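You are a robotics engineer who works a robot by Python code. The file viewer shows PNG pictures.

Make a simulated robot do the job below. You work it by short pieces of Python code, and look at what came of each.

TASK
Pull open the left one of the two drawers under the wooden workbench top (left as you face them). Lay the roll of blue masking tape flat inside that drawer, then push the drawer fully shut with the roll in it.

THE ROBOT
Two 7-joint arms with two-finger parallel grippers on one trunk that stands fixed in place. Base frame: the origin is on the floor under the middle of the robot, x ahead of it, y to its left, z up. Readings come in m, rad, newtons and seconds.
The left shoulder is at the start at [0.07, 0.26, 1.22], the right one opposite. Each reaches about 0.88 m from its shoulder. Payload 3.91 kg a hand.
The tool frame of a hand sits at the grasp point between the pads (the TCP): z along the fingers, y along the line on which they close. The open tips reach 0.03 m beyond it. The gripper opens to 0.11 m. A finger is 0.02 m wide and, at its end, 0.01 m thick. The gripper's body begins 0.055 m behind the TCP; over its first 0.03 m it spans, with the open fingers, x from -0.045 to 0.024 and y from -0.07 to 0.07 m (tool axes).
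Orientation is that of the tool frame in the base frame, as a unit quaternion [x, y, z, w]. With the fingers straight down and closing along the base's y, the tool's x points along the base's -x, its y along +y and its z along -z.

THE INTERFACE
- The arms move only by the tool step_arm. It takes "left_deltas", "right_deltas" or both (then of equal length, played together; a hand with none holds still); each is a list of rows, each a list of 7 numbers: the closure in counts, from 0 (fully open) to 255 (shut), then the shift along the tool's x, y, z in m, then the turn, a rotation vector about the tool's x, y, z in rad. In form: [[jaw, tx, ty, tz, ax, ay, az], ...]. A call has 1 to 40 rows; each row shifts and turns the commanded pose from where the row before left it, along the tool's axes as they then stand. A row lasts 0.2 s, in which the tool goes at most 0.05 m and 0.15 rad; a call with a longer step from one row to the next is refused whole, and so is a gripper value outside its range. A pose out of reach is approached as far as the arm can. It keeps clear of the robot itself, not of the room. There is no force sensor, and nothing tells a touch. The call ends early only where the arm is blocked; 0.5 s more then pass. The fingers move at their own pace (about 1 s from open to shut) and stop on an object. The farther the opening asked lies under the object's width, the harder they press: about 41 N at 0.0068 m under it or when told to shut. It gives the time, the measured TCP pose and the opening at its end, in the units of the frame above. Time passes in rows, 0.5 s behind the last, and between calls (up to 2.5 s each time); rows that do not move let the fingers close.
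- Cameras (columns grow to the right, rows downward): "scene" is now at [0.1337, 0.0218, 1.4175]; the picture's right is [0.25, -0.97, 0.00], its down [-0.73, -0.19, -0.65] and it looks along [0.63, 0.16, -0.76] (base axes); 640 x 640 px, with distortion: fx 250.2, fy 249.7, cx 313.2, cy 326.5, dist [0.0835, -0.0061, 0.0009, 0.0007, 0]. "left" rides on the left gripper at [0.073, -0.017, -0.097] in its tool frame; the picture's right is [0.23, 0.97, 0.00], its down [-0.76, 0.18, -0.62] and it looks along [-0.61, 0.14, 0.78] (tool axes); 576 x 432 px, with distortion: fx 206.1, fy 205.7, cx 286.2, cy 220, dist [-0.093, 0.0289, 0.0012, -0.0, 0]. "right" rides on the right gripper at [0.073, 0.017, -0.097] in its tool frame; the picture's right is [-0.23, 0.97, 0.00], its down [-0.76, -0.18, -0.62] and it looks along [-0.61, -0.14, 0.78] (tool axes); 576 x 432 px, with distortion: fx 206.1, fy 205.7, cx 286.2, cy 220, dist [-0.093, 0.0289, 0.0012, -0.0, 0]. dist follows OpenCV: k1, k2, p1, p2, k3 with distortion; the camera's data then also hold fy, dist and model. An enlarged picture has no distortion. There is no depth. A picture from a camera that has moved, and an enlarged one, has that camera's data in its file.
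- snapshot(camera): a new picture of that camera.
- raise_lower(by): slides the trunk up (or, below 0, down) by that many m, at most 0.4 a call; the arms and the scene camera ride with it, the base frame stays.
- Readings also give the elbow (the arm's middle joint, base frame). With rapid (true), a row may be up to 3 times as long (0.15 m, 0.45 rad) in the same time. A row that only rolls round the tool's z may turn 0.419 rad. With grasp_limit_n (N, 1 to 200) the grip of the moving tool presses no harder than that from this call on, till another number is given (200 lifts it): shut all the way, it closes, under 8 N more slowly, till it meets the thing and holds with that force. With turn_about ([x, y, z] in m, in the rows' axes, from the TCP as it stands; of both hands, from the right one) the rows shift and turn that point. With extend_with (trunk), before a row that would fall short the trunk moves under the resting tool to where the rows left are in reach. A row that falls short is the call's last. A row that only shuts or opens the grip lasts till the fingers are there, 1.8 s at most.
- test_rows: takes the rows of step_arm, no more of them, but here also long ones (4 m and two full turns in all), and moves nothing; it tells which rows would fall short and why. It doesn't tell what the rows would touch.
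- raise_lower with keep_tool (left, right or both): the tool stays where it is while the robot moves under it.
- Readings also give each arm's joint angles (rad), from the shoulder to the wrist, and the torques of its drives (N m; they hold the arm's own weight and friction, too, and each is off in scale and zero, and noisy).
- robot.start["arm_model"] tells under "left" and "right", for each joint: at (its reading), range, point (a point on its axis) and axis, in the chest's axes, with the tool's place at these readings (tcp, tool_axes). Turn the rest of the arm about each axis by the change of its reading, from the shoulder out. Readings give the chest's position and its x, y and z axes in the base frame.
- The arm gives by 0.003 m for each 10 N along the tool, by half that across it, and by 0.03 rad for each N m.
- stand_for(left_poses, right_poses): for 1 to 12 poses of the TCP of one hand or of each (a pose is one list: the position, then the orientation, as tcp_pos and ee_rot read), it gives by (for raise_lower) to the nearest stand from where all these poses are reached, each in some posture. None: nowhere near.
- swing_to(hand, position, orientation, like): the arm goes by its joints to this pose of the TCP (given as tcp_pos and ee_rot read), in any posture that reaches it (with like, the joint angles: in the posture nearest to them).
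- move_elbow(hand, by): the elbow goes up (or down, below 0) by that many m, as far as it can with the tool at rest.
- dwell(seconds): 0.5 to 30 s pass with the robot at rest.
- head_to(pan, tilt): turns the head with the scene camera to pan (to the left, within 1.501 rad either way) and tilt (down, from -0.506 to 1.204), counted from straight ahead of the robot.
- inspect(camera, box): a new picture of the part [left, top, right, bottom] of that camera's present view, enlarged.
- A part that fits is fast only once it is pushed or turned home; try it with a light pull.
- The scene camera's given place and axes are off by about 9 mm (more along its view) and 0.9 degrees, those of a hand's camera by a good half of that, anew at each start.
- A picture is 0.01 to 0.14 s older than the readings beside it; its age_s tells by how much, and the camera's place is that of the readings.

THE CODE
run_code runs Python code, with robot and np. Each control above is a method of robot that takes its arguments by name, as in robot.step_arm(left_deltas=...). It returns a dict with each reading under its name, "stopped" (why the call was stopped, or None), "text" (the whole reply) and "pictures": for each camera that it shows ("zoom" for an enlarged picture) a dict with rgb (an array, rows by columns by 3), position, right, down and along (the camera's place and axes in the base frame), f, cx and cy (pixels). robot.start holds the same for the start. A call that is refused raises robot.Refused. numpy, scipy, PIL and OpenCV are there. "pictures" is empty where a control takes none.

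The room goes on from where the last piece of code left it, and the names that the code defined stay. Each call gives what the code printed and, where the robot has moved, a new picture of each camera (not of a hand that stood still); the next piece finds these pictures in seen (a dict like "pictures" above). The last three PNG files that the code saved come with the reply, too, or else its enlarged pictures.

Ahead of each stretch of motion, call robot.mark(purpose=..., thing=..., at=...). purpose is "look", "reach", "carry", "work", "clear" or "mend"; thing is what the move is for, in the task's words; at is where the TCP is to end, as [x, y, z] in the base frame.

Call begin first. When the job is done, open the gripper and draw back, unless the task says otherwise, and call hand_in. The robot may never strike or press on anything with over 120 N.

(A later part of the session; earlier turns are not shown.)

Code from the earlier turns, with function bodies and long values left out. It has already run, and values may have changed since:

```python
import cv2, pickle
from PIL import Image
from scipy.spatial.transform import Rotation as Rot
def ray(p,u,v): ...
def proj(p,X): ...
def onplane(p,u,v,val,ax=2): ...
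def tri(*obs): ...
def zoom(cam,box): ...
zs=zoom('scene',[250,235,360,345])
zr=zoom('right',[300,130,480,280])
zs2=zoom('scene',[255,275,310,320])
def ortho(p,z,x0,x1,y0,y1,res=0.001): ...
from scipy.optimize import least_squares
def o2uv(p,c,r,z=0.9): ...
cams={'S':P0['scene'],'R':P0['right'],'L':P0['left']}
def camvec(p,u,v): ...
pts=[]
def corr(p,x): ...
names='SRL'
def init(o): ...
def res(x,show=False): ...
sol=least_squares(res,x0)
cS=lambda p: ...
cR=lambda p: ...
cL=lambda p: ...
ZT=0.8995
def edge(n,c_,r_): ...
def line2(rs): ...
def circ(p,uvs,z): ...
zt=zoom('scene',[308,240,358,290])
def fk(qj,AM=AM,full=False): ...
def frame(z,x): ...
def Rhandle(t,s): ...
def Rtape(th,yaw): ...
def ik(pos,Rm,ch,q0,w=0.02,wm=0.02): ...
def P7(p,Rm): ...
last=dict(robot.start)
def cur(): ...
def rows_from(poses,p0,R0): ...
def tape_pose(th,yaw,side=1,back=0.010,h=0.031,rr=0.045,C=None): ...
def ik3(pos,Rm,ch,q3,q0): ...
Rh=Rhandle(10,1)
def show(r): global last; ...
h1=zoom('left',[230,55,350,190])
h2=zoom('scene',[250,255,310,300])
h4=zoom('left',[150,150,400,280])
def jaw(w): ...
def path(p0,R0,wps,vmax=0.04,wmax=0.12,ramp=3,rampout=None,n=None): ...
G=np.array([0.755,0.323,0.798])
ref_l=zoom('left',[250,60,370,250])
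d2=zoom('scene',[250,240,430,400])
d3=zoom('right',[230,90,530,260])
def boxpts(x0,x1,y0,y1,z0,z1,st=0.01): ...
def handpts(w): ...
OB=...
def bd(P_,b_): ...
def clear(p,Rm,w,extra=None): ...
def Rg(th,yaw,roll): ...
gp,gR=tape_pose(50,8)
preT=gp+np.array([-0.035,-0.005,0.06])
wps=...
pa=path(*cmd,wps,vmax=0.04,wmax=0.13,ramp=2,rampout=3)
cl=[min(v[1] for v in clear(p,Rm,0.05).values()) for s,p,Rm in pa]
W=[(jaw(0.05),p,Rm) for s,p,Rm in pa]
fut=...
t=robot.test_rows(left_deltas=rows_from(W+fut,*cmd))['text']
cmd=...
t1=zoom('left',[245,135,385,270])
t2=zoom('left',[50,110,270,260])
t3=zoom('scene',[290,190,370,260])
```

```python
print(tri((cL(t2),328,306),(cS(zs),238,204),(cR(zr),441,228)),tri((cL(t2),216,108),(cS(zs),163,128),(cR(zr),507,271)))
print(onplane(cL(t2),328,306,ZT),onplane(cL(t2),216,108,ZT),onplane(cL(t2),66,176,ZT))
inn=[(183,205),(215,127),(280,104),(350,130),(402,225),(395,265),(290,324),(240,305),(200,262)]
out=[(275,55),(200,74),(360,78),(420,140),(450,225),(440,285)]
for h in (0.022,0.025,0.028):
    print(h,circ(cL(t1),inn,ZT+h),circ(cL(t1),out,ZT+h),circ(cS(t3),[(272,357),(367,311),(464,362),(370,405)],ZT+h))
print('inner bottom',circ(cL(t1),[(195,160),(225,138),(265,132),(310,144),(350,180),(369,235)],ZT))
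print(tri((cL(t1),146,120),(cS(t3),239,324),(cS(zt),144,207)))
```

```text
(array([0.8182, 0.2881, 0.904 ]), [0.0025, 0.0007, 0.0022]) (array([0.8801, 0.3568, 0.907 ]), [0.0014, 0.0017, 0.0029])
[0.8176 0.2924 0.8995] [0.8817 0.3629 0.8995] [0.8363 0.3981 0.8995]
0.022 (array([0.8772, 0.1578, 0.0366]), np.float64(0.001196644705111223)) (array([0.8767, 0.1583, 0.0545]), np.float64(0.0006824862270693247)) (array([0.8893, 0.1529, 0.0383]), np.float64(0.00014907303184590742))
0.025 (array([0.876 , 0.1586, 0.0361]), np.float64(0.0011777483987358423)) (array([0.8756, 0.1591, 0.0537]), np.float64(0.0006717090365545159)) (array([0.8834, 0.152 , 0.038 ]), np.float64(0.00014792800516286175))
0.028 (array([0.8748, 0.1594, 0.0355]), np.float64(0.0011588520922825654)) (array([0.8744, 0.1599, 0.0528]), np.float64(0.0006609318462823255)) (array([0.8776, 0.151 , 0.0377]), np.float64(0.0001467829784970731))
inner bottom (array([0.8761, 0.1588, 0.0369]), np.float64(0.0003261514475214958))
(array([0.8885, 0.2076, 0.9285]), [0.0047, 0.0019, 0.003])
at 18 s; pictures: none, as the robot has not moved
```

```python
OBS=[]
def add(pid,n,p,u,v,sg=0.0015): OBS.append((pid,n,p,camvec(p,u,v),sg))
for j,(t,o) in enumerate(pts):
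    for n,q_ in o.items(): OBS.append((('k%d'%j),n,cams[n],q_,0.0015 if j<len(pts)-4 else 0.004))
kind={('k%d'%j):t for j,(t,o) in enumerate(pts)}
add('k0','L',t2,328,306,0.002);add('k1','L',t2,216,108,0.002);add('k2','L',t2,66,176,0.002)
add('k4','S',t3,567,545)
for n,p,u,v in [('L',h1,317,86),('S',h2,124,222),('S',zs2,130,264)]: add('Lroot',n,p,u,v,0.002)
add('Lroot','L',ref_l,318,84,0.005)
for n,p,u,v in [('L',h1,256,381),('S',h2,497,284),('S',zs2,501,331)]: add('Rroot',n,p,u,v,0.002)
add('spot','S',d2,148,280);add('spot','R',d3,373,175)
add('fr','S',d2,561,449);add('fr','R',d3,54,97)
add('tab','L',t1,146,120,0.003);add('tab','S',t3,239,324);add('tab','S',zt,144,207)
# circles: (cam,pic,uv,which)
CIR=[('L',t1,uv,'in') for uv in inn]+[('L',t1,uv,'out') for uv in out]+[('L',t1,uv,'inb') for uv in [(195,160),(225,138),(265,132),(310,144),(350,180),(369,235)]]
CIR+=[('S',t3,uv,'in') for uv in [(272,357),(367,311),(464,362),(370,405)]]+[('S',zt,uv,'in') for uv in [(190,262),(328,187),(469,268),(330,345)]]
CIR+=[('S',zt,uv,'out') for uv in [(124,270),(325,152),(535,270),(330,385)]]+[('S',zt,uv,'outb') for uv in [(240,453),(330,463),(430,444)]]+[('S',zt,(328,263),'inb')]
CIR=[(n,p,camvec(p,*uv),k) for n,p,uv,k in CIR]
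# fingertips in tool frame
pT,RT=cur();pH=np.array([0.6011,0.3226,0.8295]);RH=Rot.from_quat([0.542,0.54,0.456,0.455]).as_matrix()
camT=dict(position=RT.T@(np.array(t1['position'])-pT),right=RT.T@t1['right'],down=RT.T@t1['down'],along=RT.T@t1['along']);print(camT)
TIP=[(camvec(h4,148,117),1,-0.055),(camvec(h4,148,168),-1,-0.055),(camvec(h4,479,183),1,0.055),(camvec(h4,457,224),-1,0.055),(camvec(t1,92,142),1,-0.025),(camvec(t1,308,186),1,0.025),(camvec(t1,285,250),-1,0.025)]
ids=sorted(set(o[0] for o in OBS))
def Mx(p): return np.stack([p['right'],p['down'],p['along']])
def res2(x,show=False):
    r=[];cx={n:x[6*i:6*i+6] for i,n in enumerate(names)}
    for i,n in enumerate(names):
        k=1 if n=='S' else .55
        r+=list(cx[n][:3]/(0.006*k))+list(cx[n][3:]/(0.010*k))
    ztop,cx_,cy_,ri,ro,hh,hw,tz,dy=x[18:27];X=dict(zip(ids,x[27:].reshape(-1,3)))
    cache={}
    def C(n,p):
        if id(p) not in cache: q_=corr(p,cx[n]);cache[id(p)]=(q_['position'],Mx(q_))
        return cache[id(p)]
    for k,v in X.items():
        if kind.get(k)=='top': r.append((v[2]-ztop)/0.0003)
        if kind.get(k)=='floor': r.append(v[2]/0.002)
    for pid,n,p,q_,sg in OBS:
        o,M=C(n,p);v=M@(X[pid]-o);v/=np.linalg.norm(v);e_=(v-q_)/sg;r+=list(e_)
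        if show and np.abs(e_).max()>1.5: print(pid,n,e_)
    for n,p,q_,k in CIR:
        o,M=C(n,p);dd=M.T@q_;z=ztop+(0 if k.endswith('b') else hh);Q=o+dd*(z-o[2])/dd[2]
        r.append((np.hypot(Q[0]-cx_,Q[1]-cy_)-(ri if k.startswith('in') else ro))/0.001)
    o,M=C('L',camT)
    for q_,sx,y in TIP:
        v=M@(np.array([sx*hw,y+np.sign(y)*dy,tz])-o);v/=np.linalg.norm(v);e_=(v-q_)/0.004;r+=list(e_)
        if show: print('tip',e_)
    r+=[(hw-0.008)/0.002,(tz-0.03)/0.001,dy/0.001]
    if show: print({k:v for k,v in X.items()})
    return np.array(r)
def init2(pid):
    A=np.zeros((3,3));B=np.zeros(3)
    for k,n,p,q_,sg in OBS:
        if k==pid: dd=Mx(p).T@q_;M=np.eye(3)-np.outer(dd,dd);A+=M;B+=M@p['position']
    return np.linalg.solve(A,B)
x0=np.concatenate([sol.x[:18],[0.9,0.88,0.155,0.038,0.056,0.025,0.008,0.03,0]]+[init2(k) for k in ids])
sol2=least_squares(res2,x0);res2(sol2.x,True);print(sol2.cost)
print(sol2.x[:18].reshape(3,6),sol2.x[18:27]);print(np.sqrt(np.diag(np.linalg.inv(sol2.jac.T@sol2.jac)))[18:27])
```

```text
{'position': array([ 0.074 , -0.0184, -0.0981]), 'right': array([ 0.2255,  0.9742, -0.0009]), 'down': array([-0.7606,  0.1755, -0.6252]), 'along': array([-0.6089,  0.1416,  0.7806])}
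tip [-0.0567 -0.0882 -0.0427]
tip [-0.1574  0.0158 -0.0558]
tip [-0.0172 -0.1044 -0.0046]
tip [-0.1117  0.2943  0.0383]
tip [0.7463 0.3678 0.1932]
tip [ 0.4442 -0.0034 -0.08  ]
tip [-0.0352 -0.7246 -0.0246]
{'Lroot': array([0.7932, 0.3923, 0.7984]), 'Rroot': array([0.7919, 0.2645, 0.8003]), 'fr': array([ 0.4953, -0.0877,  0.8574]), 'k0': array([0.8188, 0.2932, 0.8994]), 'k1': array([0.8848, 0.3657, 0.8993]), 'k10': array([ 0.7898, -0.3233,  0.9207]), 'k11': array([ 0.1947,  1.0962, -0.    ]), 'k12': array([ 0.254 ,  1.1555, -0.    ]), 'k13': array([ 0.5034, -0.009 ,  1.274 ]), 'k14': array([ 0.5036, -0.0302,  1.2738]), 'k15': array([ 0.5014, -0.0797,  1.2751]), 'k16': array([ 0.5012, -0.0998,  1.2754]), 'k2': array([0.8383, 0.4018, 0.8994]), 'k3': array([0.8369, 0.477 , 0.8994]), 'k4': array([0.806 , 0.0625, 0.8994]), 'k5': array([1.0138, 0.514 , 0.8994]), 'k6': array([0.7679, 0.7872, 0.8994]), 'k7': array([ 0.8204, -0.1354,  0.8994]), 'k8': array([ 0.8811, -0.1313,  0.8994]), 'k9': array([ 0.9172, -0.081 ,  0.348 ]), 'spot': array([0.6772, 0.2477, 0.7448]), 'tab': array([0.8922, 0.2106, 0.9242])}
24.26866078795677
[[-0.003  -0.0033 -0.0054  0.0163 -0.01   -0.0087]
 [ 0.0031 -0.0012  0.001   0.0042 -0.0017 -0.0032]
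 [-0.0009 -0.0008 -0.0071  0.0082  0.0096  0.0089]] [0.8994 0.8792 0.1553 0.0377 0.0556 0.0246 0.0093 0.0298 0.0007]
[0.0014 0.0008 0.0004 0.0002 0.0004 0.0005 0.0003 0.0009 0.0005]
at 18 s; pictures: none, as the robot has not moved
```

```python
CX={n:sol2.x[6*i:6*i+6] for i,n in enumerate(names)}
RC=np.array([0.879,0.1555,0.8995])
for th in (46,48,50):
    gp,gR=tape_pose(th,8,back=0.011,h=0.032,rr=0.045)
    pa=path(*cmd,[(gp+np.array([-0.008,-0.001,0.03]),gR),(gp,gR)],vmax=0.018,wmax=0.05,ramp=1,rampout=3)
    W=[(jaw(0.05),p,Rm) for s,p,Rm in pa]
    t=robot.test_rows(left_deltas=rows_from(W+[(0,gp+[0,0,0.01],gR),(0,gp+[-0.03,0,0.05],gR)],*cmd))['text'];print(th,gp,np.linalg.norm(gp-0.19*gR[:,2]-[0.07,0.26,1.11]),t)
    if t.startswith('every'): break
print(np.array([w[1] for w in W]),clear(gp,gR,0.05))
TH=th
if t.startswith('every'):
    r=robot.step_arm(left_deltas=rows_from(W,*cmd));show(r);cmd=(W[-1][1],W[-1][2])
```

```text
46 [0.8618 0.1985 0.9315] 0.663049256128324 every row is in reach
[[0.8383 0.1917 0.9848]
 [0.8485 0.196  0.9718]
 [0.8558 0.1978 0.9564]
 [0.8596 0.1983 0.9441]
 [0.8613 0.1985 0.9357]
 [0.8618 0.1985 0.9315]] {'fing': ('bench', 0.004), 'body': ('bench', 0.038)}
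stopped None
time 19.8
left_tcp_pos [0.8604, 0.1976, 0.9326]
left_ee_rot [0.919, 0.064, 0.389, -0.024]
left_grip_width 0.05
left_joint angles [1.534, 0.086, -1.299, 0.445, -0.833, -0.534, -1.403]
left_joint torques [34.94, -0.69, 2.52, 1.2, 1.11, 0.08, -0.02]
left_elbow [0.4494, 0.2616, 1.1029]
chest position [0.0009, 0.0005, 1.11]
at 20 s; pictures: scene, left
```

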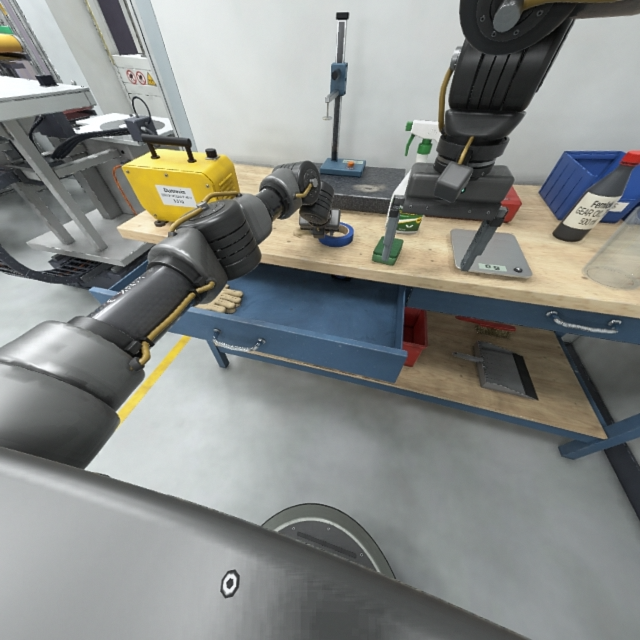

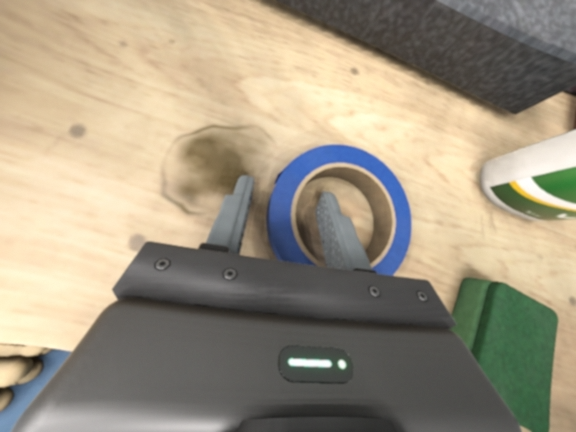

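```python
g1=zoom('left',[220,130,430,290])
p,Rm=cur()
im=g1['rgb'].copy();an=np.linspace(0,2*np.pi,60)
for rr_,z in ((0.0377,0.9241),(0.0556,0.9241)):
    for u,v in proj(cL(g1),np.stack([RC[0]+rr_*np.cos(an),RC[1]+rr_*np.sin(an),np.full(60,z)],1)): cv2.circle(im,(int(u),int(v)),1,(255,0,0),-1)
Image.fromarray(im).save('g1.png')
```

```text
at 20 s; pictures: g1.png
```

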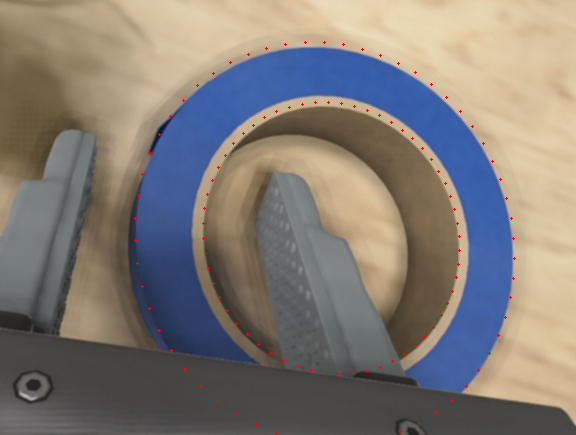

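```python
r=robot.step_arm(left_deltas=[[255,0,0,0,0,0,0]]);show(r)
OB['front']=([0.494,-0.09,0.74],[0.514,0.737,0.858]);OB['bench']=([0.736,-1,0.855],[1.4,0.8,0.8995]);OB['bar']=([0.445,0.25,0.792],[0.495,0.405,0.804])
p,Rm=cur()
rollW=np.array([[RC[0]+0.0556*np.cos(a_),RC[1]+0.0556*np.sin(a_),z] for a_ in an for z in (0.8995,0.9241)])
rollT=(rollW-p)@Rm;cT=Rm.T@(RC-p);print(cT)
def clear2(p,Rm,w,skip=('floor',)):
    H=handpts(w);Q=p+np.vstack([H['fing'],H['body'],rollT])@Rm.T
    return {n_:round(float(bd(Q,b_)),3) for n_,b_ in OB.items() if n_ in('bench','front','glove','rhand')}
for yaw in (-30,-45,-60,-75):
    R_=Rtape(TH,yaw)
    for x in (0.65,0.665,0.68):
        print(yaw,x,clear2(np.array([x,0.19,0.778]),R_,0.04),clear2(np.array([x,0.19,0.90]),R_,0.04),(np.array([x,0.19,0.778])+R_@cT))
```

```text
stopped None
time 20.6
left_tcp_pos [0.8605, 0.1991, 0.9318]
left_ee_rot [0.918, 0.064, 0.389, -0.027]
left_grip_width 0.0206
left_joint angles [1.534, 0.086, -1.299, 0.445, -0.833, -0.536, -1.403]
left_joint torques [35.33, -1.57, 2.64, 1.17, 1.12, 0.19, -0.04]
left_elbow [0.4494, 0.2616, 1.1029]
chest position [0.0006, 0.0009, 1.11]
[-0.0147  0.0457  0.0313]
-30 0.65 {'bench': 0.051, 'front': 0.0, 'glove': 0.099, 'rhand': 0.214} {'bench': 0.043, 'front': 0.062, 'glove': 0.163, 'rhand': 0.147} [0.6378 0.1442 0.7457]
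-30 0.665 {'bench': 0.036, 'front': 0.007, 'glove': 0.099, 'rhand': 0.218} {'bench': 0.028, 'front': 0.073, 'glove': 0.163, 'rhand': 0.148} [0.6528 0.1442 0.7457]
-30 0.68 {'bench': 0.022, 'front': 0.018, 'glove': 0.099, 'rhand': 0.222} {'bench': 0.013, 'front': 0.084, 'glove': 0.163, 'rhand': 0.149} [0.6678 0.1442 0.7457]
-45 0.65 {'bench': 0.044, 'front': 0.003, 'glove': 0.087, 'rhand': 0.22} {'bench': 0.045, 'front': 0.058, 'glove': 0.16, 'rhand': 0.163} [0.6264 0.149  0.7457]
-45 0.665 {'bench': 0.03, 'front': 0.018, 'glove': 0.087, 'rhand': 0.224} {'bench': 0.03, 'front': 0.07, 'glove': 0.16, 'rhand': 0.164} [0.6414 0.149  0.7457]
-45 0.68 {'bench': 0.016, 'front': 0.033, 'glove': 0.087, 'rhand': 0.228} {'bench': 0.015, 'front': 0.082, 'glove': 0.16, 'rhand': 0.166} [0.6564 0.149  0.7457]
-60 0.65 {'bench': 0.04, 'front': 0.017, 'glove': 0.083, 'rhand': 0.225} {'bench': 0.046, 'front': 0.048, 'glove': 0.162, 'rhand': 0.17} [0.6165 0.1565 0.7457]
-60 0.665 {'bench': 0.026, 'front': 0.032, 'glove': 0.083, 'rhand': 0.229} {'bench': 0.031, 'front': 0.063, 'glove': 0.162, 'rhand': 0.177} [0.6315 0.1565 0.7457]
-60 0.68 {'bench': 0.012, 'front': 0.047, 'glove': 0.083, 'rhand': 0.234} {'bench': 0.016, 'front': 0.078, 'glove': 0.162, 'rhand': 0.183} [0.6465 0.1565 0.7457]
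-75 0.65 {'bench': 0.027, 'front': 0.038, 'glove': 0.087, 'rhand': 0.227} {'bench': 0.037, 'front': 0.041, 'glove': 0.169, 'rhand': 0.169} [0.609  0.1663 0.7457]
-75 0.665 {'bench': 0.012, 'front': 0.053, 'glove': 0.087, 'rhand': 0.231} {'bench': 0.023, 'front': 0.055, 'glove': 0.169, 'rhand': 0.175} [0.624  0.1663 0.7457]
-75 0.68 {'bench': 0.0, 'front': 0.068, 'glove': 0.087, 'rhand': 0.237} {'bench': 0.009, 'front': 0.07, 'glove': 0.169, 'rhand': 0.183} [0.639  0.1663 0.7457]
at 21 s; pictures: scene, left
```

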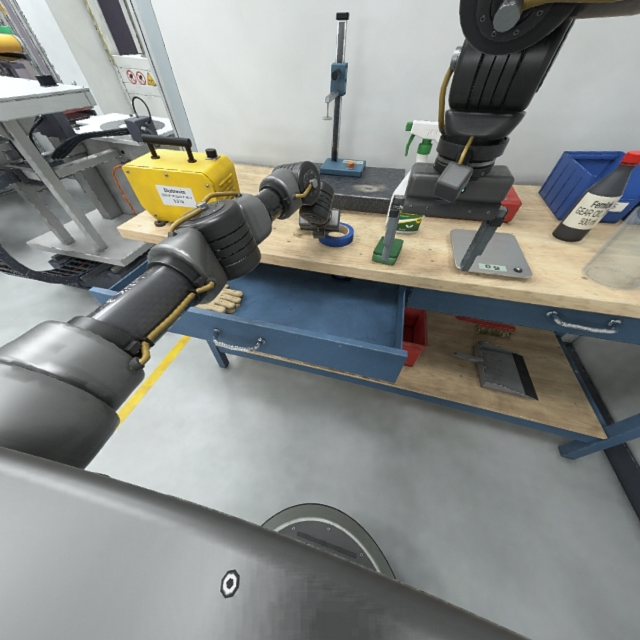

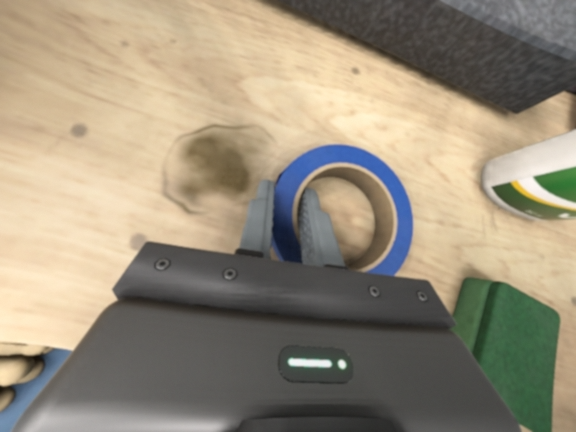

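```python
grip_ref=zoom('left',[220,130,430,290])
Rp=Rtape(TH,-60);PL=np.array([0.661,0.19,0.7775])
def forearm_clear(qj,ch=1.11):
    p,R_,ps=fk(qj,full=True);ps=ps+[0,0,ch]
    seg=np.vstack([np.linspace(ps[3],ps[4],20),np.linspace(ps[4],ps[5],8),np.linspace(ps[3],ps[5],20)])
    return round(float(bd(seg,OB['front'])),3),ps[4],ps[5]
for q3 in (-0.6,-0.9,-1.2,-1.5,-1.8):
    qj,er,el=ik3(PL,Rp,1.11,q3,np.array([1.2,0.8,-1.4,1.3,-0.6,0.2,-2.0]));print(qj,er,el,forearm_clear(qj))
wps=[(gp+np.array([-0.012,0,0.03]),gR),(np.array([0.76,0.195,0.975]),Rtape(TH,-22)),(np.array([0.668,0.19,0.955]),Rtape(TH,-52)),(np.array([0.655,0.19,0.88]),Rp),(np.array([0.659,0.19,0.82]),Rp)]
pa=path(*cmd,wps,vmax=0.032,wmax=0.11,ramp=2,rampout=2)
for s,p,Rm in pa: print(round(s,2),p,clear2(p,Rm,0.02))
W=[(255,p,Rm) for s,p,Rm in pa]
print(robot.test_rows(left_deltas=rows_from(W+[(255,PL,Rp)],*cmd))['text'])
```

```text
[ 0.8767  0.499  -0.6     1.2542 -1.2081 -0.2417 -2.3916] 0.0 [0.3481 0.4256 0.9118] (0.052, array([0.5719, 0.3697, 0.952 ]), array([0.5927, 0.3083, 0.9095]))
[ 0.9788  0.593  -0.9     1.3055 -1.0299 -0.0895 -2.2598] 0.0 [0.3523 0.4512 0.9434] (0.062, array([0.568 , 0.3618, 0.96  ]), array([0.5927, 0.3083, 0.9095]))
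[ 1.1062  0.6554 -1.2     1.348  -0.8444  0.0254 -2.1263] 0.0 [0.3589 0.4677 0.9778] (0.072, array([0.5637, 0.3551, 0.9641]), array([0.5927, 0.3083, 0.9095]))
[ 1.2487  0.6845 -1.5     1.3819 -0.6517  0.1098 -1.9914] 0.0 [0.3673 0.4752 1.0132] (0.08, array([0.5595, 0.3504, 0.9656]), array([0.5927, 0.3083, 0.9095]))
[ 1.3955  0.6793 -1.8     1.4074 -0.448   0.1692 -1.8522] 0.0 [0.3773 0.4742 1.0485] (0.086, array([0.5556, 0.3475, 0.9652]), array([0.5927, 0.3083, 0.9095]))
0.26 [0.859  0.1985 0.9411] {'bench': 0.009, 'front': 0.248, 'glove': 0.22, 'rhand': 0.144}
0.86 [0.8518 0.1985 0.9598] {'bench': 0.028, 'front': 0.257, 'glove': 0.232, 'rhand': 0.139}
1.29 [0.8271 0.1981 0.9687] {'bench': 0.037, 'front': 0.246, 'glove': 0.232, 'rhand': 0.135}
1.47 [0.8105 0.1974 0.9717] {'bench': 0.04, 'front': 0.236, 'glove': 0.229, 'rhand': 0.143}
1.63 [0.7957 0.1967 0.9734] {'bench': 0.042, 'front': 0.227, 'glove': 0.227, 'rhand': 0.154}
1.78 [0.7811 0.196  0.9744] {'bench': 0.043, 'front': 0.215, 'glove': 0.225, 'rhand': 0.159}
1.94 [0.7656 0.1953 0.975 ] {'bench': 0.043, 'front': 0.201, 'glove': 0.223, 'rhand': 0.16}
2.13 [0.7474 0.1944 0.9746] {'bench': 0.043, 'front': 0.185, 'glove': 0.221, 'rhand': 0.16}
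2.31 [0.7281 0.1932 0.973 ] {'bench': 0.041, 'front': 0.167, 'glove': 0.218, 'rhand': 0.155}
2.49 [0.7086 0.1921 0.97  ] {'bench': 0.038, 'front': 0.145, 'glove': 0.216, 'rhand': 0.15}
2.68 [0.6897 0.1909 0.9656] {'bench': 0.036, 'front': 0.123, 'glove': 0.212, 'rhand': 0.147}
2.9 [0.673  0.1901 0.9588] {'bench': 0.044, 'front': 0.103, 'glove': 0.207, 'rhand': 0.146}
3.31 [0.6621 0.19   0.9397] {'bench': 0.049, 'front': 0.079, 'glove': 0.192, 'rhand': 0.159}
3.66 [0.6571 0.19   0.91  ] {'bench': 0.047, 'front': 0.058, 'glove': 0.169, 'rhand': 0.172}
4.0 [0.655 0.19  0.88 ] {'bench': 0.044, 'front': 0.052, 'glove': 0.149, 'rhand': 0.177}
4.5 [0.6557 0.19   0.8499] {'bench': 0.032, 'front': 0.04, 'glove': 0.129, 'rhand': 0.189}
4.84 [0.6575 0.19   0.8299] {'bench': 0.029, 'front': 0.032, 'glove': 0.115, 'rhand': 0.199}
5.0 [0.659 0.19  0.82 ] {'bench': 0.028, 'front': 0.029, 'glove': 0.109, 'rhand': 0.205}
every row is in reach
at 21 s; pictures: scene, 090_zoom.png
```

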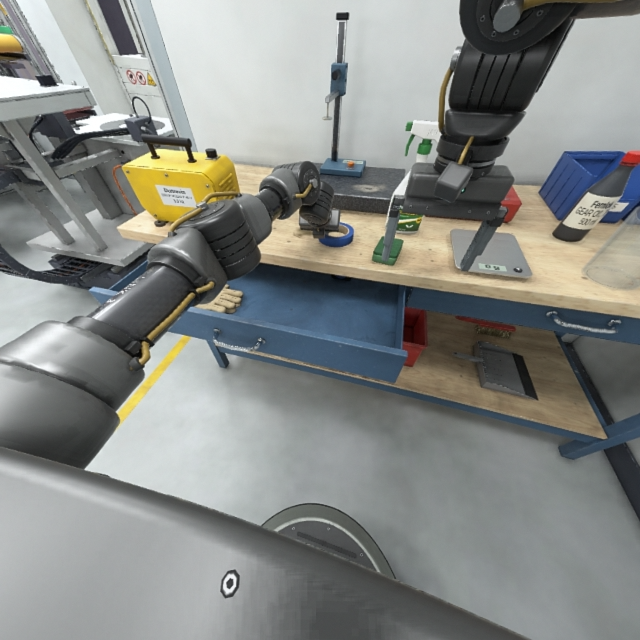

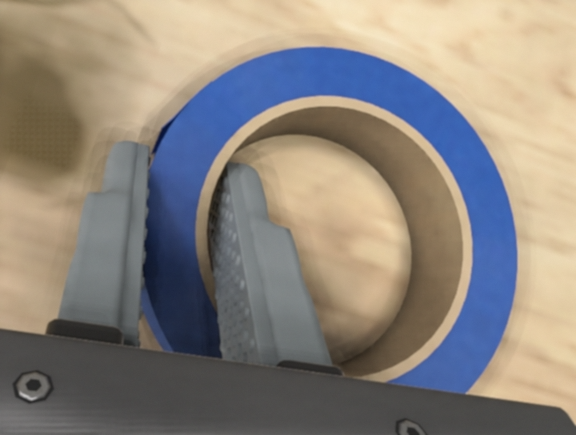

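```python
Rp=Rtape(TH,-67);PL=np.array([0.655,0.19,0.7775])
wps=[(gp+np.array([-0.012,0,0.03]),gR),(np.array([0.76,0.195,0.975]),Rtape(TH,-24)),(np.array([0.665,0.19,0.955]),Rtape(TH,-58)),(np.array([0.652,0.19,0.88]),Rp),(np.array([0.654,0.19,0.815]),Rp)]
pa=path(*cmd,wps,vmax=0.032,wmax=0.11,ramp=2,rampout=2)
print([min(clear2(p,Rm,0.02).values()) for s,p,Rm in pa],clear2(PL,Rp,0.04))
W=[(255,p,Rm) for s,p,Rm in pa]
t=robot.test_rows(left_deltas=rows_from(W+[(255,PL,Rp)],*cmd))['text'];print(t)
if t.startswith('every'):
    robot.mark(purpose='carry',thing='roll of blue masking tape into the left drawer',at=[float(v) for v in PL])
    r=robot.step_arm(left_deltas=rows_from(W,*cmd));show(r);cmd=(W[-1][1],W[-1][2])
    c1=zoom('left',[220,130,430,290]);c2=zoom('scene',[150,190,370,380])
```

```text
[0.009, 0.028, 0.037, 0.04, 0.041, 0.042, 0.043, 0.043, 0.042, 0.04, 0.037, 0.041, 0.051, 0.052, 0.049, 0.038, 0.028, 0.027, 0.027] {'bench': 0.03, 'front': 0.031, 'glove': 0.084, 'rhand': 0.228}
every row is in reach
stopped None
time 24.8
left_tcp_pos [0.6545, 0.1897, 0.8151]
left_ee_rot [0.768, -0.507, 0.325, 0.217]
left_grip_width 0.0203
left_joint angles [1.21, 0.674, -1.248, 1.354, -0.92, 0.15, -2.15]
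left_joint torques [27.79, 1.84, 6.11, 1.93, 1.34, 0.72, 0.05]
left_elbow [0.3664, 0.4742, 1.0084]
chest position [0.0011, 0.0009, 1.11]
at 25 s; pictures: scene, left, 095_zoom.png, 096_zoom.png
```

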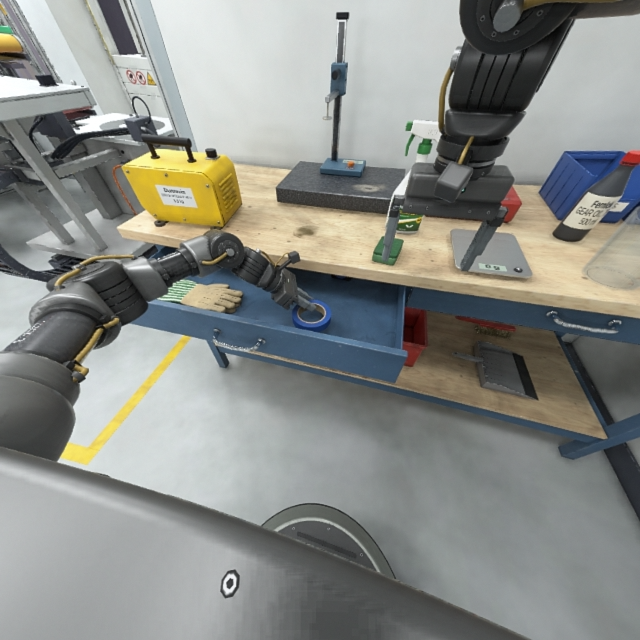

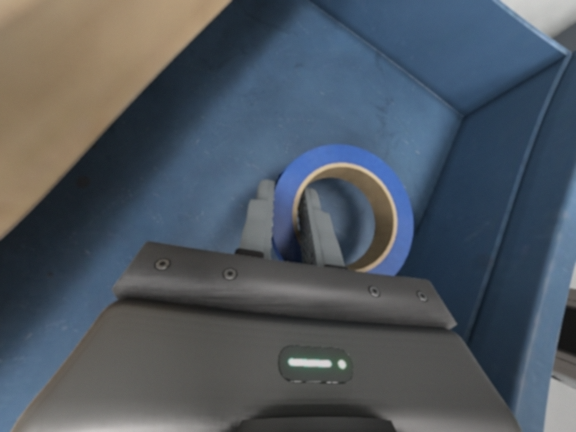

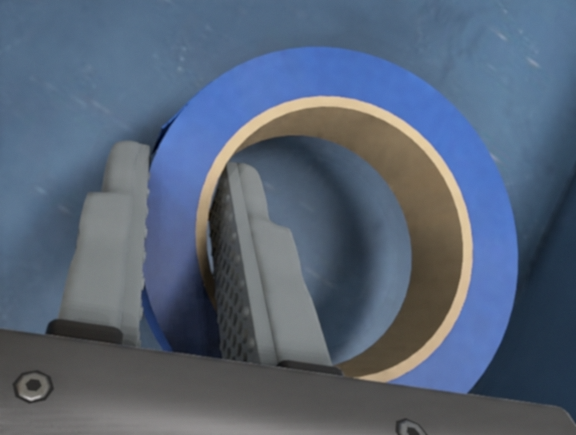

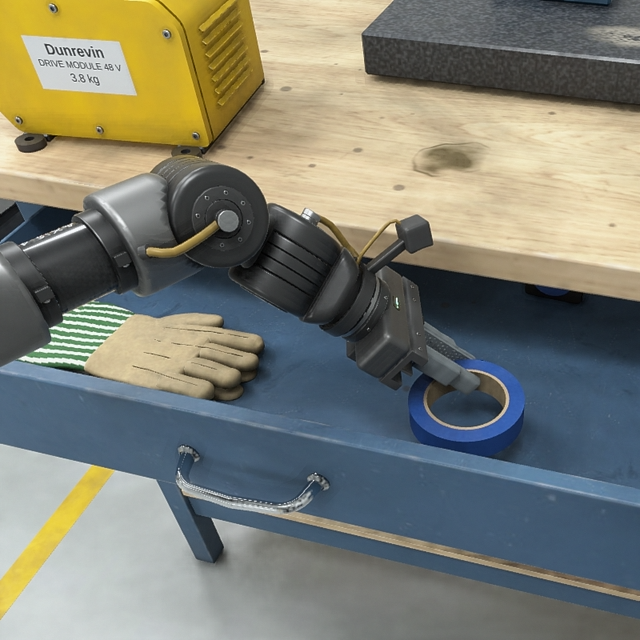

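```python
c3=zoom('left',[320,40,576,232]);c4=zoom('right',[235,110,375,215]);c5=zoom('scene',[340,290,420,370])
```

```text
at 25 s; pictures: 098_zoom.png, 099_zoom.png, 100_zoom.png
```

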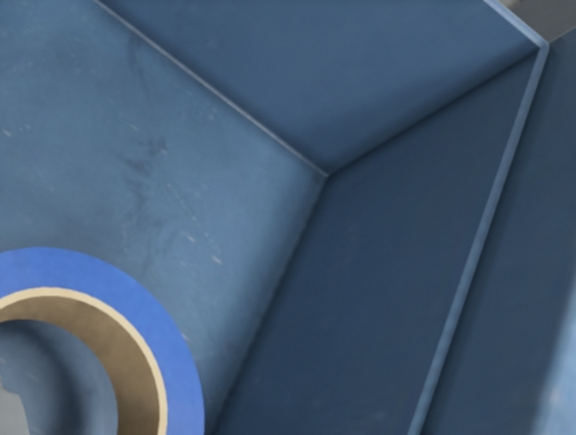

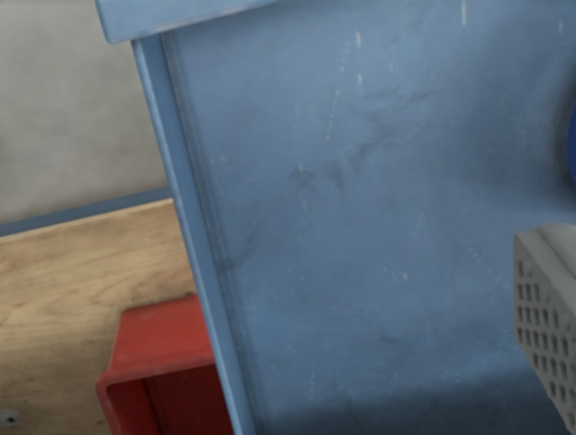

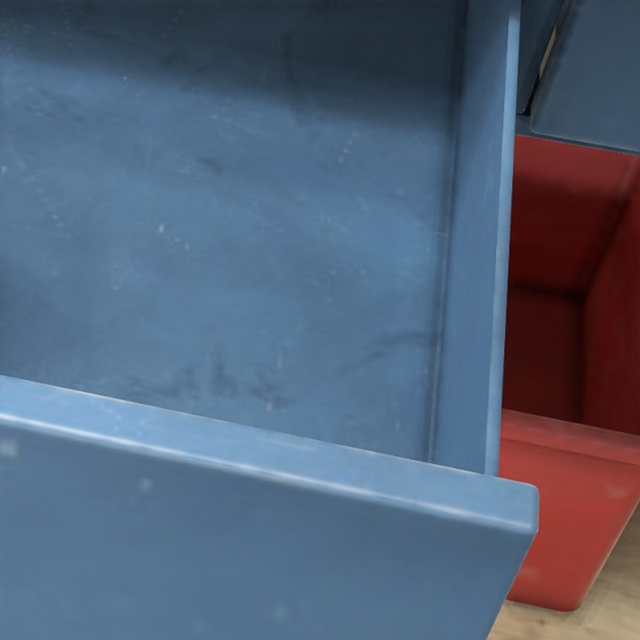

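```python
print(tri((cL(c3),216,260),(cR(c4),358,39)),tri((cL(c3),190,238),(cR(c4),360,81)),tri((cL(c3),7,133),(cR(c4),404,275),(cS(c5),161,229)),tri((cR(c4),404,275),(cS(c5),161,229)))
for zf in (0.745,0.75): print(onplane(cL(c3),327,177,zf),onplane(cL(c3),222,415,zf))
```

```text
(array([0.5556, 0.0158, 0.7446]), [0.0006, 0.0006]) (array([0.5753, 0.0145, 0.7452]), [0.0007, 0.0007]) (array([0.691 , 0.0282, 0.7455]), [0.001, 0.0009, 0.0012]) (array([0.6894, 0.0277, 0.7485]), [0.0008, 0.0008])
[ 0.5156 -0.0794  0.745 ] [0.5136 0.0937 0.745 ]
[ 0.5194 -0.0719  0.75  ] [0.5174 0.0969 0.75  ]
at 25 s; pictures: none, as the robot has not moved
```

```python
PL=np.array([0.655,0.19,0.7772])
pa=path(*cmd,[(PL,Rp)],vmax=0.016,ramp=1,rampout=3)
W=[(255,p,Rm) for s,p,Rm in pa];print(np.array([w[1] for w in W]))
r=robot.step_arm(left_deltas=rows_from(W,*cmd));show(r);cmd=(W[-1][1],W[-1][2])
if r['stopped'] is None and abs(r['left_tcp_pos'][2]-PL[2])<0.003:
    robot.mark(purpose='clear',thing='roll of blue masking tape',at=[0.648,0.205,0.83])
    r=robot.step_arm(left_deltas=[[int(round(jaw(0.044))),0,0,0,0,0,0]]);show(r)
c1=zoom('left',[220,130,430,290]);c2=zoom('scene',[240,260,370,380])
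```

```text
[[0.6542 0.19   0.8087]
 [0.6545 0.19   0.7961]
 [0.6548 0.19   0.7866]
 [0.6549 0.19   0.7803]
 [0.655  0.19   0.7772]]
stopped None
time 26.0
left_tcp_pos [0.6531, 0.1903, 0.7779]
left_ee_rot [0.768, -0.507, 0.325, 0.217]
left_grip_width 0.0203
left_joint angles [1.159, 0.649, -1.272, 1.295, -0.866, 0.155, -2.208]
left_joint torques [27.56, 1.6, 4.88, 0.54, 0.85, 0.6, -0.1]
left_elbow [0.3667, 0.4654, 0.9907]
chest position [0.0007, 0.0009, 1.1101]
stopped None
time 26.8
left_tcp_pos [0.6533, 0.1905, 0.7776]
left_ee_rot [0.767, -0.509, 0.324, 0.217]
left_grip_width 0.0442
left_joint angles [1.159, 0.649, -1.272, 1.295, -0.866, 0.155, -2.21]
left_joint torques [26.54, 1.9, 5.8, 1.49, 1.06, 0.79, -0.1]
left_elbow [0.3667, 0.4654, 0.9907]
chest position [0.0008, 0.0008, 1.11]
at 27 s; pictures: scene, left, 103_zoom.png, 104_zoom.png
```

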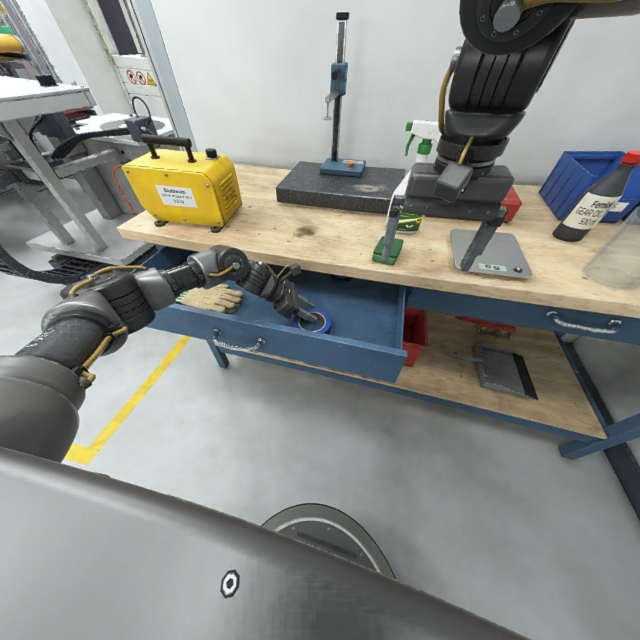

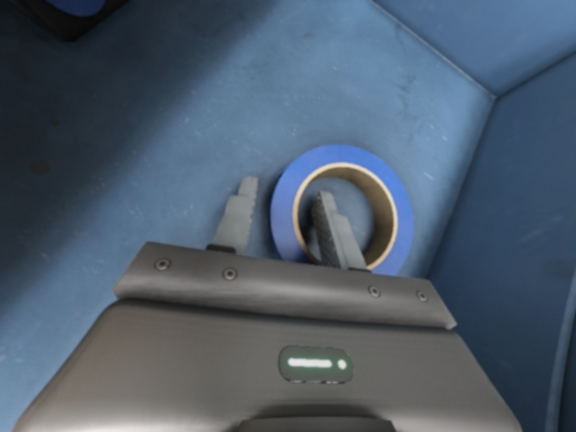

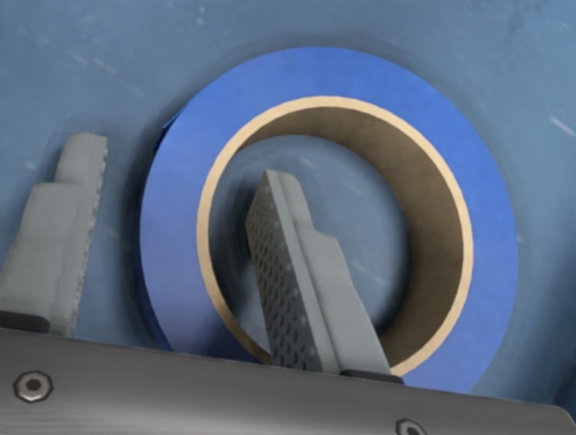

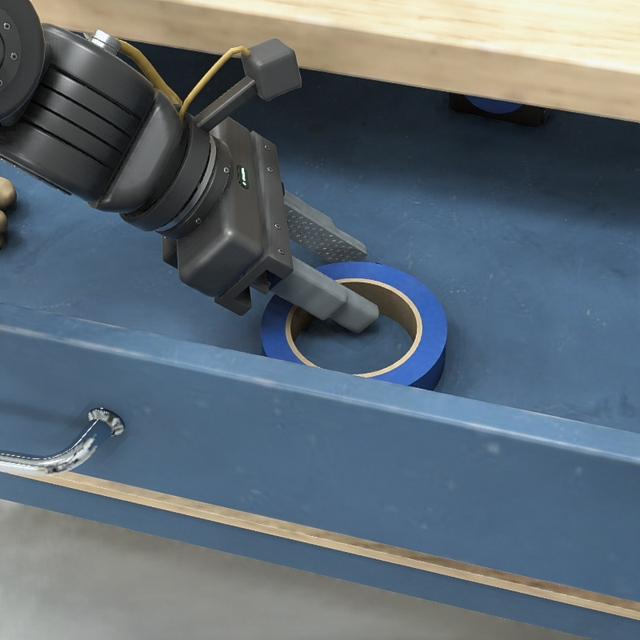

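```python
HO=np.array([0.455,0.323,0.798])
wps=[(np.array([0.649,0.203,0.825]),Rp),(np.array([0.62,0.26,0.915]),Rg(50,-58,-10)),(np.array([0.53,0.34,0.955]),Rg(62,-42,-38)),(np.array([0.44,0.378,0.925]),Rg(72,-29,-66)),(np.array([0.402,0.358,0.855]),Rg(78,-19,-84)),(np.array([0.404,0.328,0.805]),Rg(80,-5,-90)),(HO,Rh)]
pa=path(*cmd,wps,vmax=0.036,wmax=0.13,ramp=2,rampout=3)
OBs=dict(OB);OB.pop('floor',None)
qj=np.array(last['left_joint angles'])
for s,p,Rm in pa:
    qj,er,el=ik(p,Rm,1.11,qj,w=0.05,wm=0.005)
    print(round(s,2),p,round(np.linalg.norm(p-0.19*Rm[:,2]-[0.07,0.26,1.11]),3),np.round(qj,2),clear(p,Rm,0.044))
W=[(jaw(0.044),p,Rm) for s,p,Rm in pa]
print(len(W),robot.test_rows(left_deltas=rows_from(W+[(255,G+[0.003,0,0],Rh),(0,np.array([0.6,0.33,0.83]),Rh)],*cmd))['text'])
print(onplane(cS(c2),104,421,0.8002,2),onplane(cS(d2),41,394,0.8002,2))
```

```text
0.23 [0.654  0.1923 0.7886] 0.566 [ 1.18  0.66 -1.28  1.32 -0.87  0.16 -2.19] {'fing': ('bench', 0.061), 'body': ('bench', 0.029)}
0.7 [0.6512 0.1983 0.8111] 0.557 [ 1.22  0.69 -1.29  1.37 -0.89  0.17 -2.15] {'fing': ('bench', 0.055), 'body': ('front', 0.027)}
1.18 [0.6454 0.2108 0.8433] 0.543 [ 1.27  0.75 -1.28  1.44 -0.92  0.18 -2.08] {'fing': ('bench', 0.051), 'body': ('front', 0.032)}
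1.46 [0.638  0.2272 0.8734] 0.526 [ 1.29  0.81 -1.25  1.52 -0.93  0.17 -1.96] {'fing': ('bench', 0.057), 'body': ('front', 0.037)}
1.76 [0.6286 0.2461 0.9007] 0.507 [ 1.3   0.89 -1.22  1.62 -0.92  0.15 -1.81] {'fing': ('bench', 0.066), 'body': ('front', 0.054)}
2.05 [0.6164 0.2649 0.9186] 0.489 [ 1.29  0.97 -1.19  1.71 -0.9   0.12 -1.66] {'fing': ('bench', 0.078), 'body': ('front', 0.071)}
2.24 [0.6019 0.282  0.9304] 0.471 [ 1.26  1.05 -1.16  1.79 -0.86  0.1  -1.52] {'fing': ('front', 0.09), 'body': ('front', 0.079)}
2.42 [0.5865 0.2975 0.9398] 0.452 [ 1.23  1.13 -1.13  1.88 -0.8   0.07 -1.39] {'fing': ('front', 0.091), 'body': ('front', 0.079)}
2.59 [0.5704 0.3116 0.947 ] 0.433 [ 1.19  1.2  -1.11  1.96 -0.73  0.05 -1.26] {'fing': ('front', 0.091), 'body': ('front', 0.068)}
2.76 [0.5538 0.3244 0.9521] 0.415 [ 1.14  1.28 -1.09  2.03 -0.65  0.02 -1.14] {'fing': ('front', 0.084), 'body': ('front', 0.059)}
2.93 [0.5369 0.3359 0.9547] 0.398 [ 1.09  1.36 -1.09  2.1  -0.56 -0.01 -1.03] {'fing': ('front', 0.073), 'body': ('front', 0.055)}
3.12 [0.5194 0.3461 0.9544] 0.383 [ 1.03  1.44 -1.11  2.16 -0.44 -0.04 -0.94] {'fing': ('front', 0.063), 'body': ('front', 0.055)}
3.32 [0.5006 0.3565 0.9512] 0.368 [ 0.97  1.52 -1.14  2.22 -0.31 -0.07 -0.86] {'fing': ('front', 0.054), 'body': ('front', 0.065)}
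3.52 [0.4815 0.3659 0.9456] 0.353 [ 0.91  1.59 -1.2   2.27 -0.15 -0.1  -0.8 ] {'fing': ('front', 0.047), 'body': ('front', 0.074)}
3.71 [0.4631 0.3734 0.9381] 0.339 [ 0.86  1.64 -1.28  2.31  0.01 -0.14 -0.77] {'fing': ('front', 0.041), 'body': ('front', 0.079)}
3.91 [0.4464 0.3775 0.9292] 0.326 [ 0.8   1.67 -1.37  2.36  0.18 -0.18 -0.75] {'fing': ('front', 0.042), 'body': ('front', 0.09)}
4.17 [0.4316 0.3771 0.9174] 0.315 [ 0.73  1.67 -1.46  2.4   0.37 -0.23 -0.77] {'fing': ('front', 0.043), 'body': ('bar', 0.097)}
4.47 [0.4166 0.3721 0.8971] 0.307 [ 0.64  1.63 -1.55  2.43  0.59 -0.26 -0.83] {'fing': ('front', 0.05), 'body': ('bar', 0.094)}
4.78 [0.405  0.3642 0.8721] 0.306 [ 0.52  1.53 -1.62  2.43  0.81 -0.27 -0.91] {'fing': ('bar', 0.035), 'body': ('bar', 0.094)}
5.15 [0.402  0.3544 0.8471] 0.312 [ 0.41  1.4  -1.62  2.42  1.01 -0.29 -0.99] {'fing': ('bar', 0.018), 'body': ('bar', 0.095)}
5.54 [0.4026 0.3406 0.8237] 0.316 [ 0.28  1.23 -1.56  2.41  1.18 -0.34 -1.13] {'fing': ('bar', 0.015), 'body': ('bar', 0.094)}
6.05 [0.4043 0.3276 0.8045] 0.321 [ 0.15  1.06 -1.43  2.39  1.3  -0.39 -1.28] {'fing': ('bar', 0.018), 'body': ('bar', 0.093)}
6.62 [0.4287 0.3239 0.7992] 0.334 [ 0.13  0.98 -1.31  2.34  1.27 -0.47 -1.3 ] {'fing': ('bar', 0.012), 'body': ('bar', 0.07)}
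6.88 [0.4462 0.3231 0.7981] 0.343 [ 0.13  0.94 -1.22  2.3   1.21 -0.52 -1.29] {'fing': ('bar', 0.011), 'body': ('bar', 0.053)}
7.0 [0.455 0.323 0.798] 0.348 [ 0.11  0.92 -1.16  2.28  1.17 -0.54 -1.28] {'fing': ('front', 0.004), 'body': ('bar', 0.044)}
25 every row is in reach
[0.4926 0.2645 0.8002] [0.4916 0.2636 0.8002]
at 27 s; pictures: scene
```

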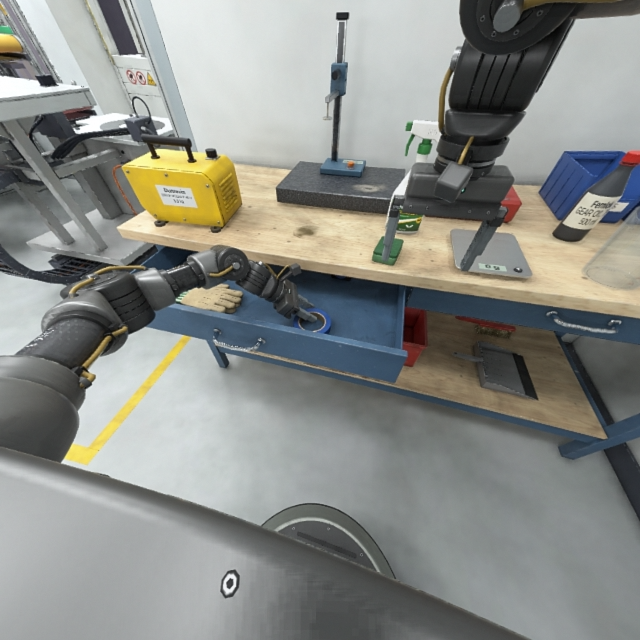

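```python
W=[(jaw(0.044) if s<6.5 else jaw(0.036),p,Rm) for s,p,Rm in pa]
robot.mark(purpose='reach',thing='handle of the left drawer',at=[float(v) for v in HO])
r=robot.step_arm(left_deltas=rows_from(W,*cmd)+[[255,0,0,0,0,0,0]]);show(r);cmd=(W[-1][1],W[-1][2])
e1=zoom('left',[250,60,370,250]);e2=zoom('scene',[130,250,420,400]);e3=zoom('right',[230,90,530,260])
```

```text
stopped None
time 32.9
left_tcp_pos [0.4555, 0.3236, 0.7981]
left_ee_rot [0.542, 0.543, 0.455, 0.452]
left_grip_width 0.0109
left_joint angles [0.147, 0.93, -1.211, 2.286, 1.208, -0.548, -1.293]
left_joint torques [8.45, 9.38, 3.73, 6.96, 0.17, 1.69, 0.09]
left_elbow [0.1162, 0.5432, 0.8654]
chest position [0.0008, 0.0012, 1.1099]
at 33 s; pictures: scene, left, 109_zoom.png, 110_zoom.png, 111_zoom.png
```

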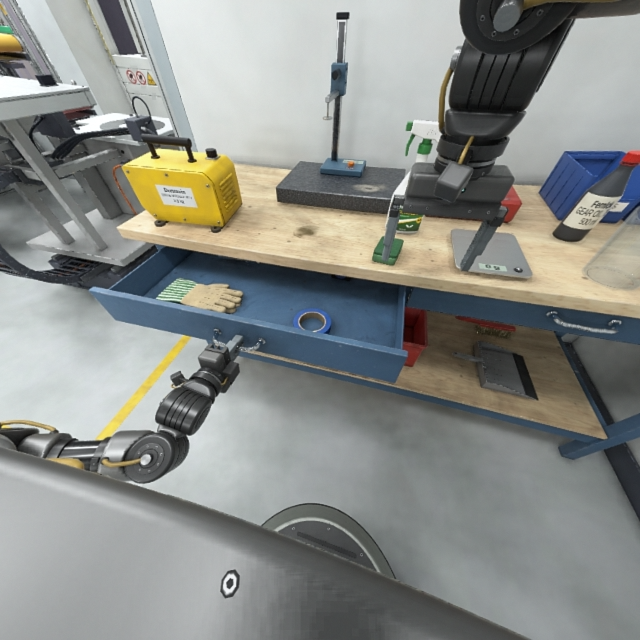

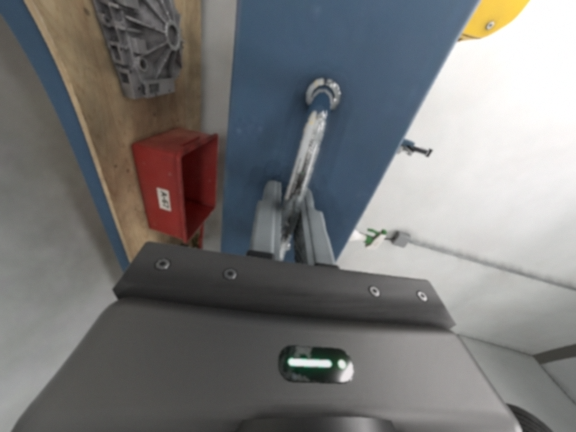

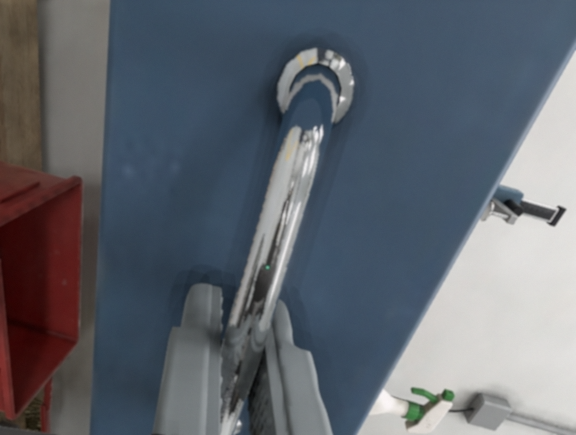

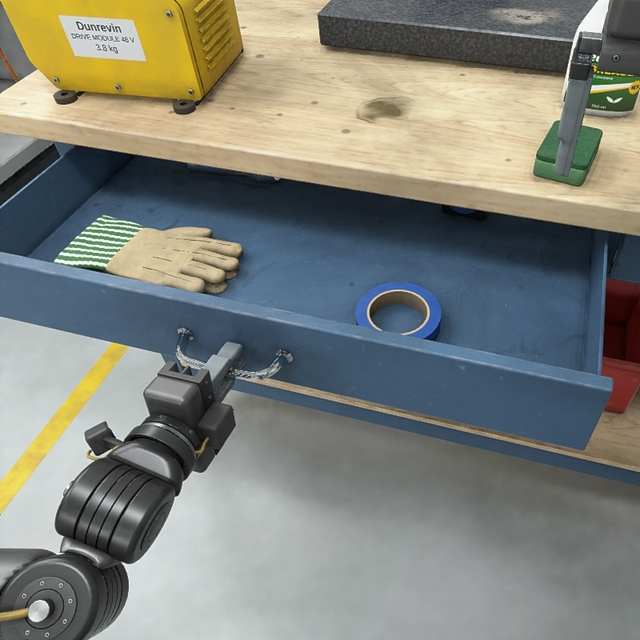

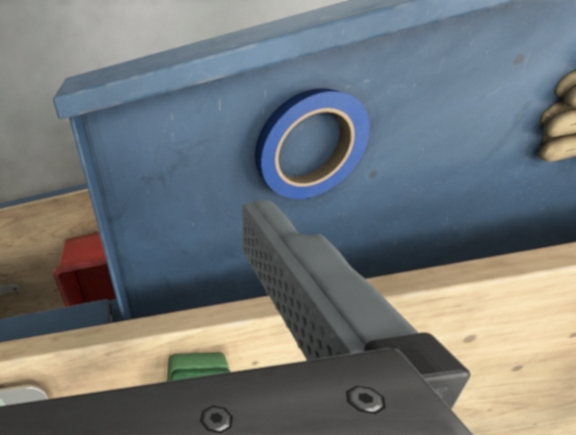

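```python
GS=G+np.array([0.004,0,0])
W=[(255,p,Rm) for s,p,Rm in path(*cmd,[(GS,Rh)],vmax=0.025,ramp=3,rampout=6)]
t=robot.test_rows(left_deltas=rows_from(W,*cmd))['text'];print(t,[round(w[1][0],3) for w in W])
if t.startswith('every'):
    robot.mark(purpose='work',thing='push the left drawer fully shut',at=[float(v) for v in GS])
    r=robot.step_arm(left_deltas=rows_from(W,*cmd));show(r);cmd=(W[-1][1],W[-1][2])
    f1=zoom('left',[250,60,370,250]);f2=zoom('scene',[375,270,435,320])
```

```text
every row is in reach [np.float64(0.461), np.float64(0.473), np.float64(0.491), np.float64(0.516), np.float64(0.54), np.float64(0.564), np.float64(0.589), np.float64(0.613), np.float64(0.637), np.float64(0.662), np.float64(0.686), np.float64(0.707), np.float64(0.724), np.float64(0.738), np.float64(0.749), np.float64(0.756), np.float64(0.759)]
stopped None
time 36.7
left_tcp_pos [0.7545, 0.3242, 0.7976]
left_ee_rot [0.541, 0.544, 0.454, 0.453]
left_grip_width 0.0109
left_joint angles [0.761, 0.637, -1.108, 1.349, 0.37, -0.504, -0.569]
left_joint torques [27.49, 3.46, 6.63, 2.83, 1.37, 1.32, -0.07]
left_elbow [0.2996, 0.4612, 0.8871]
chest position [-0.0012, 0.001, 1.1108]
at 37 s; pictures: scene, left, 115_zoom.png, 116_zoom.png
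```

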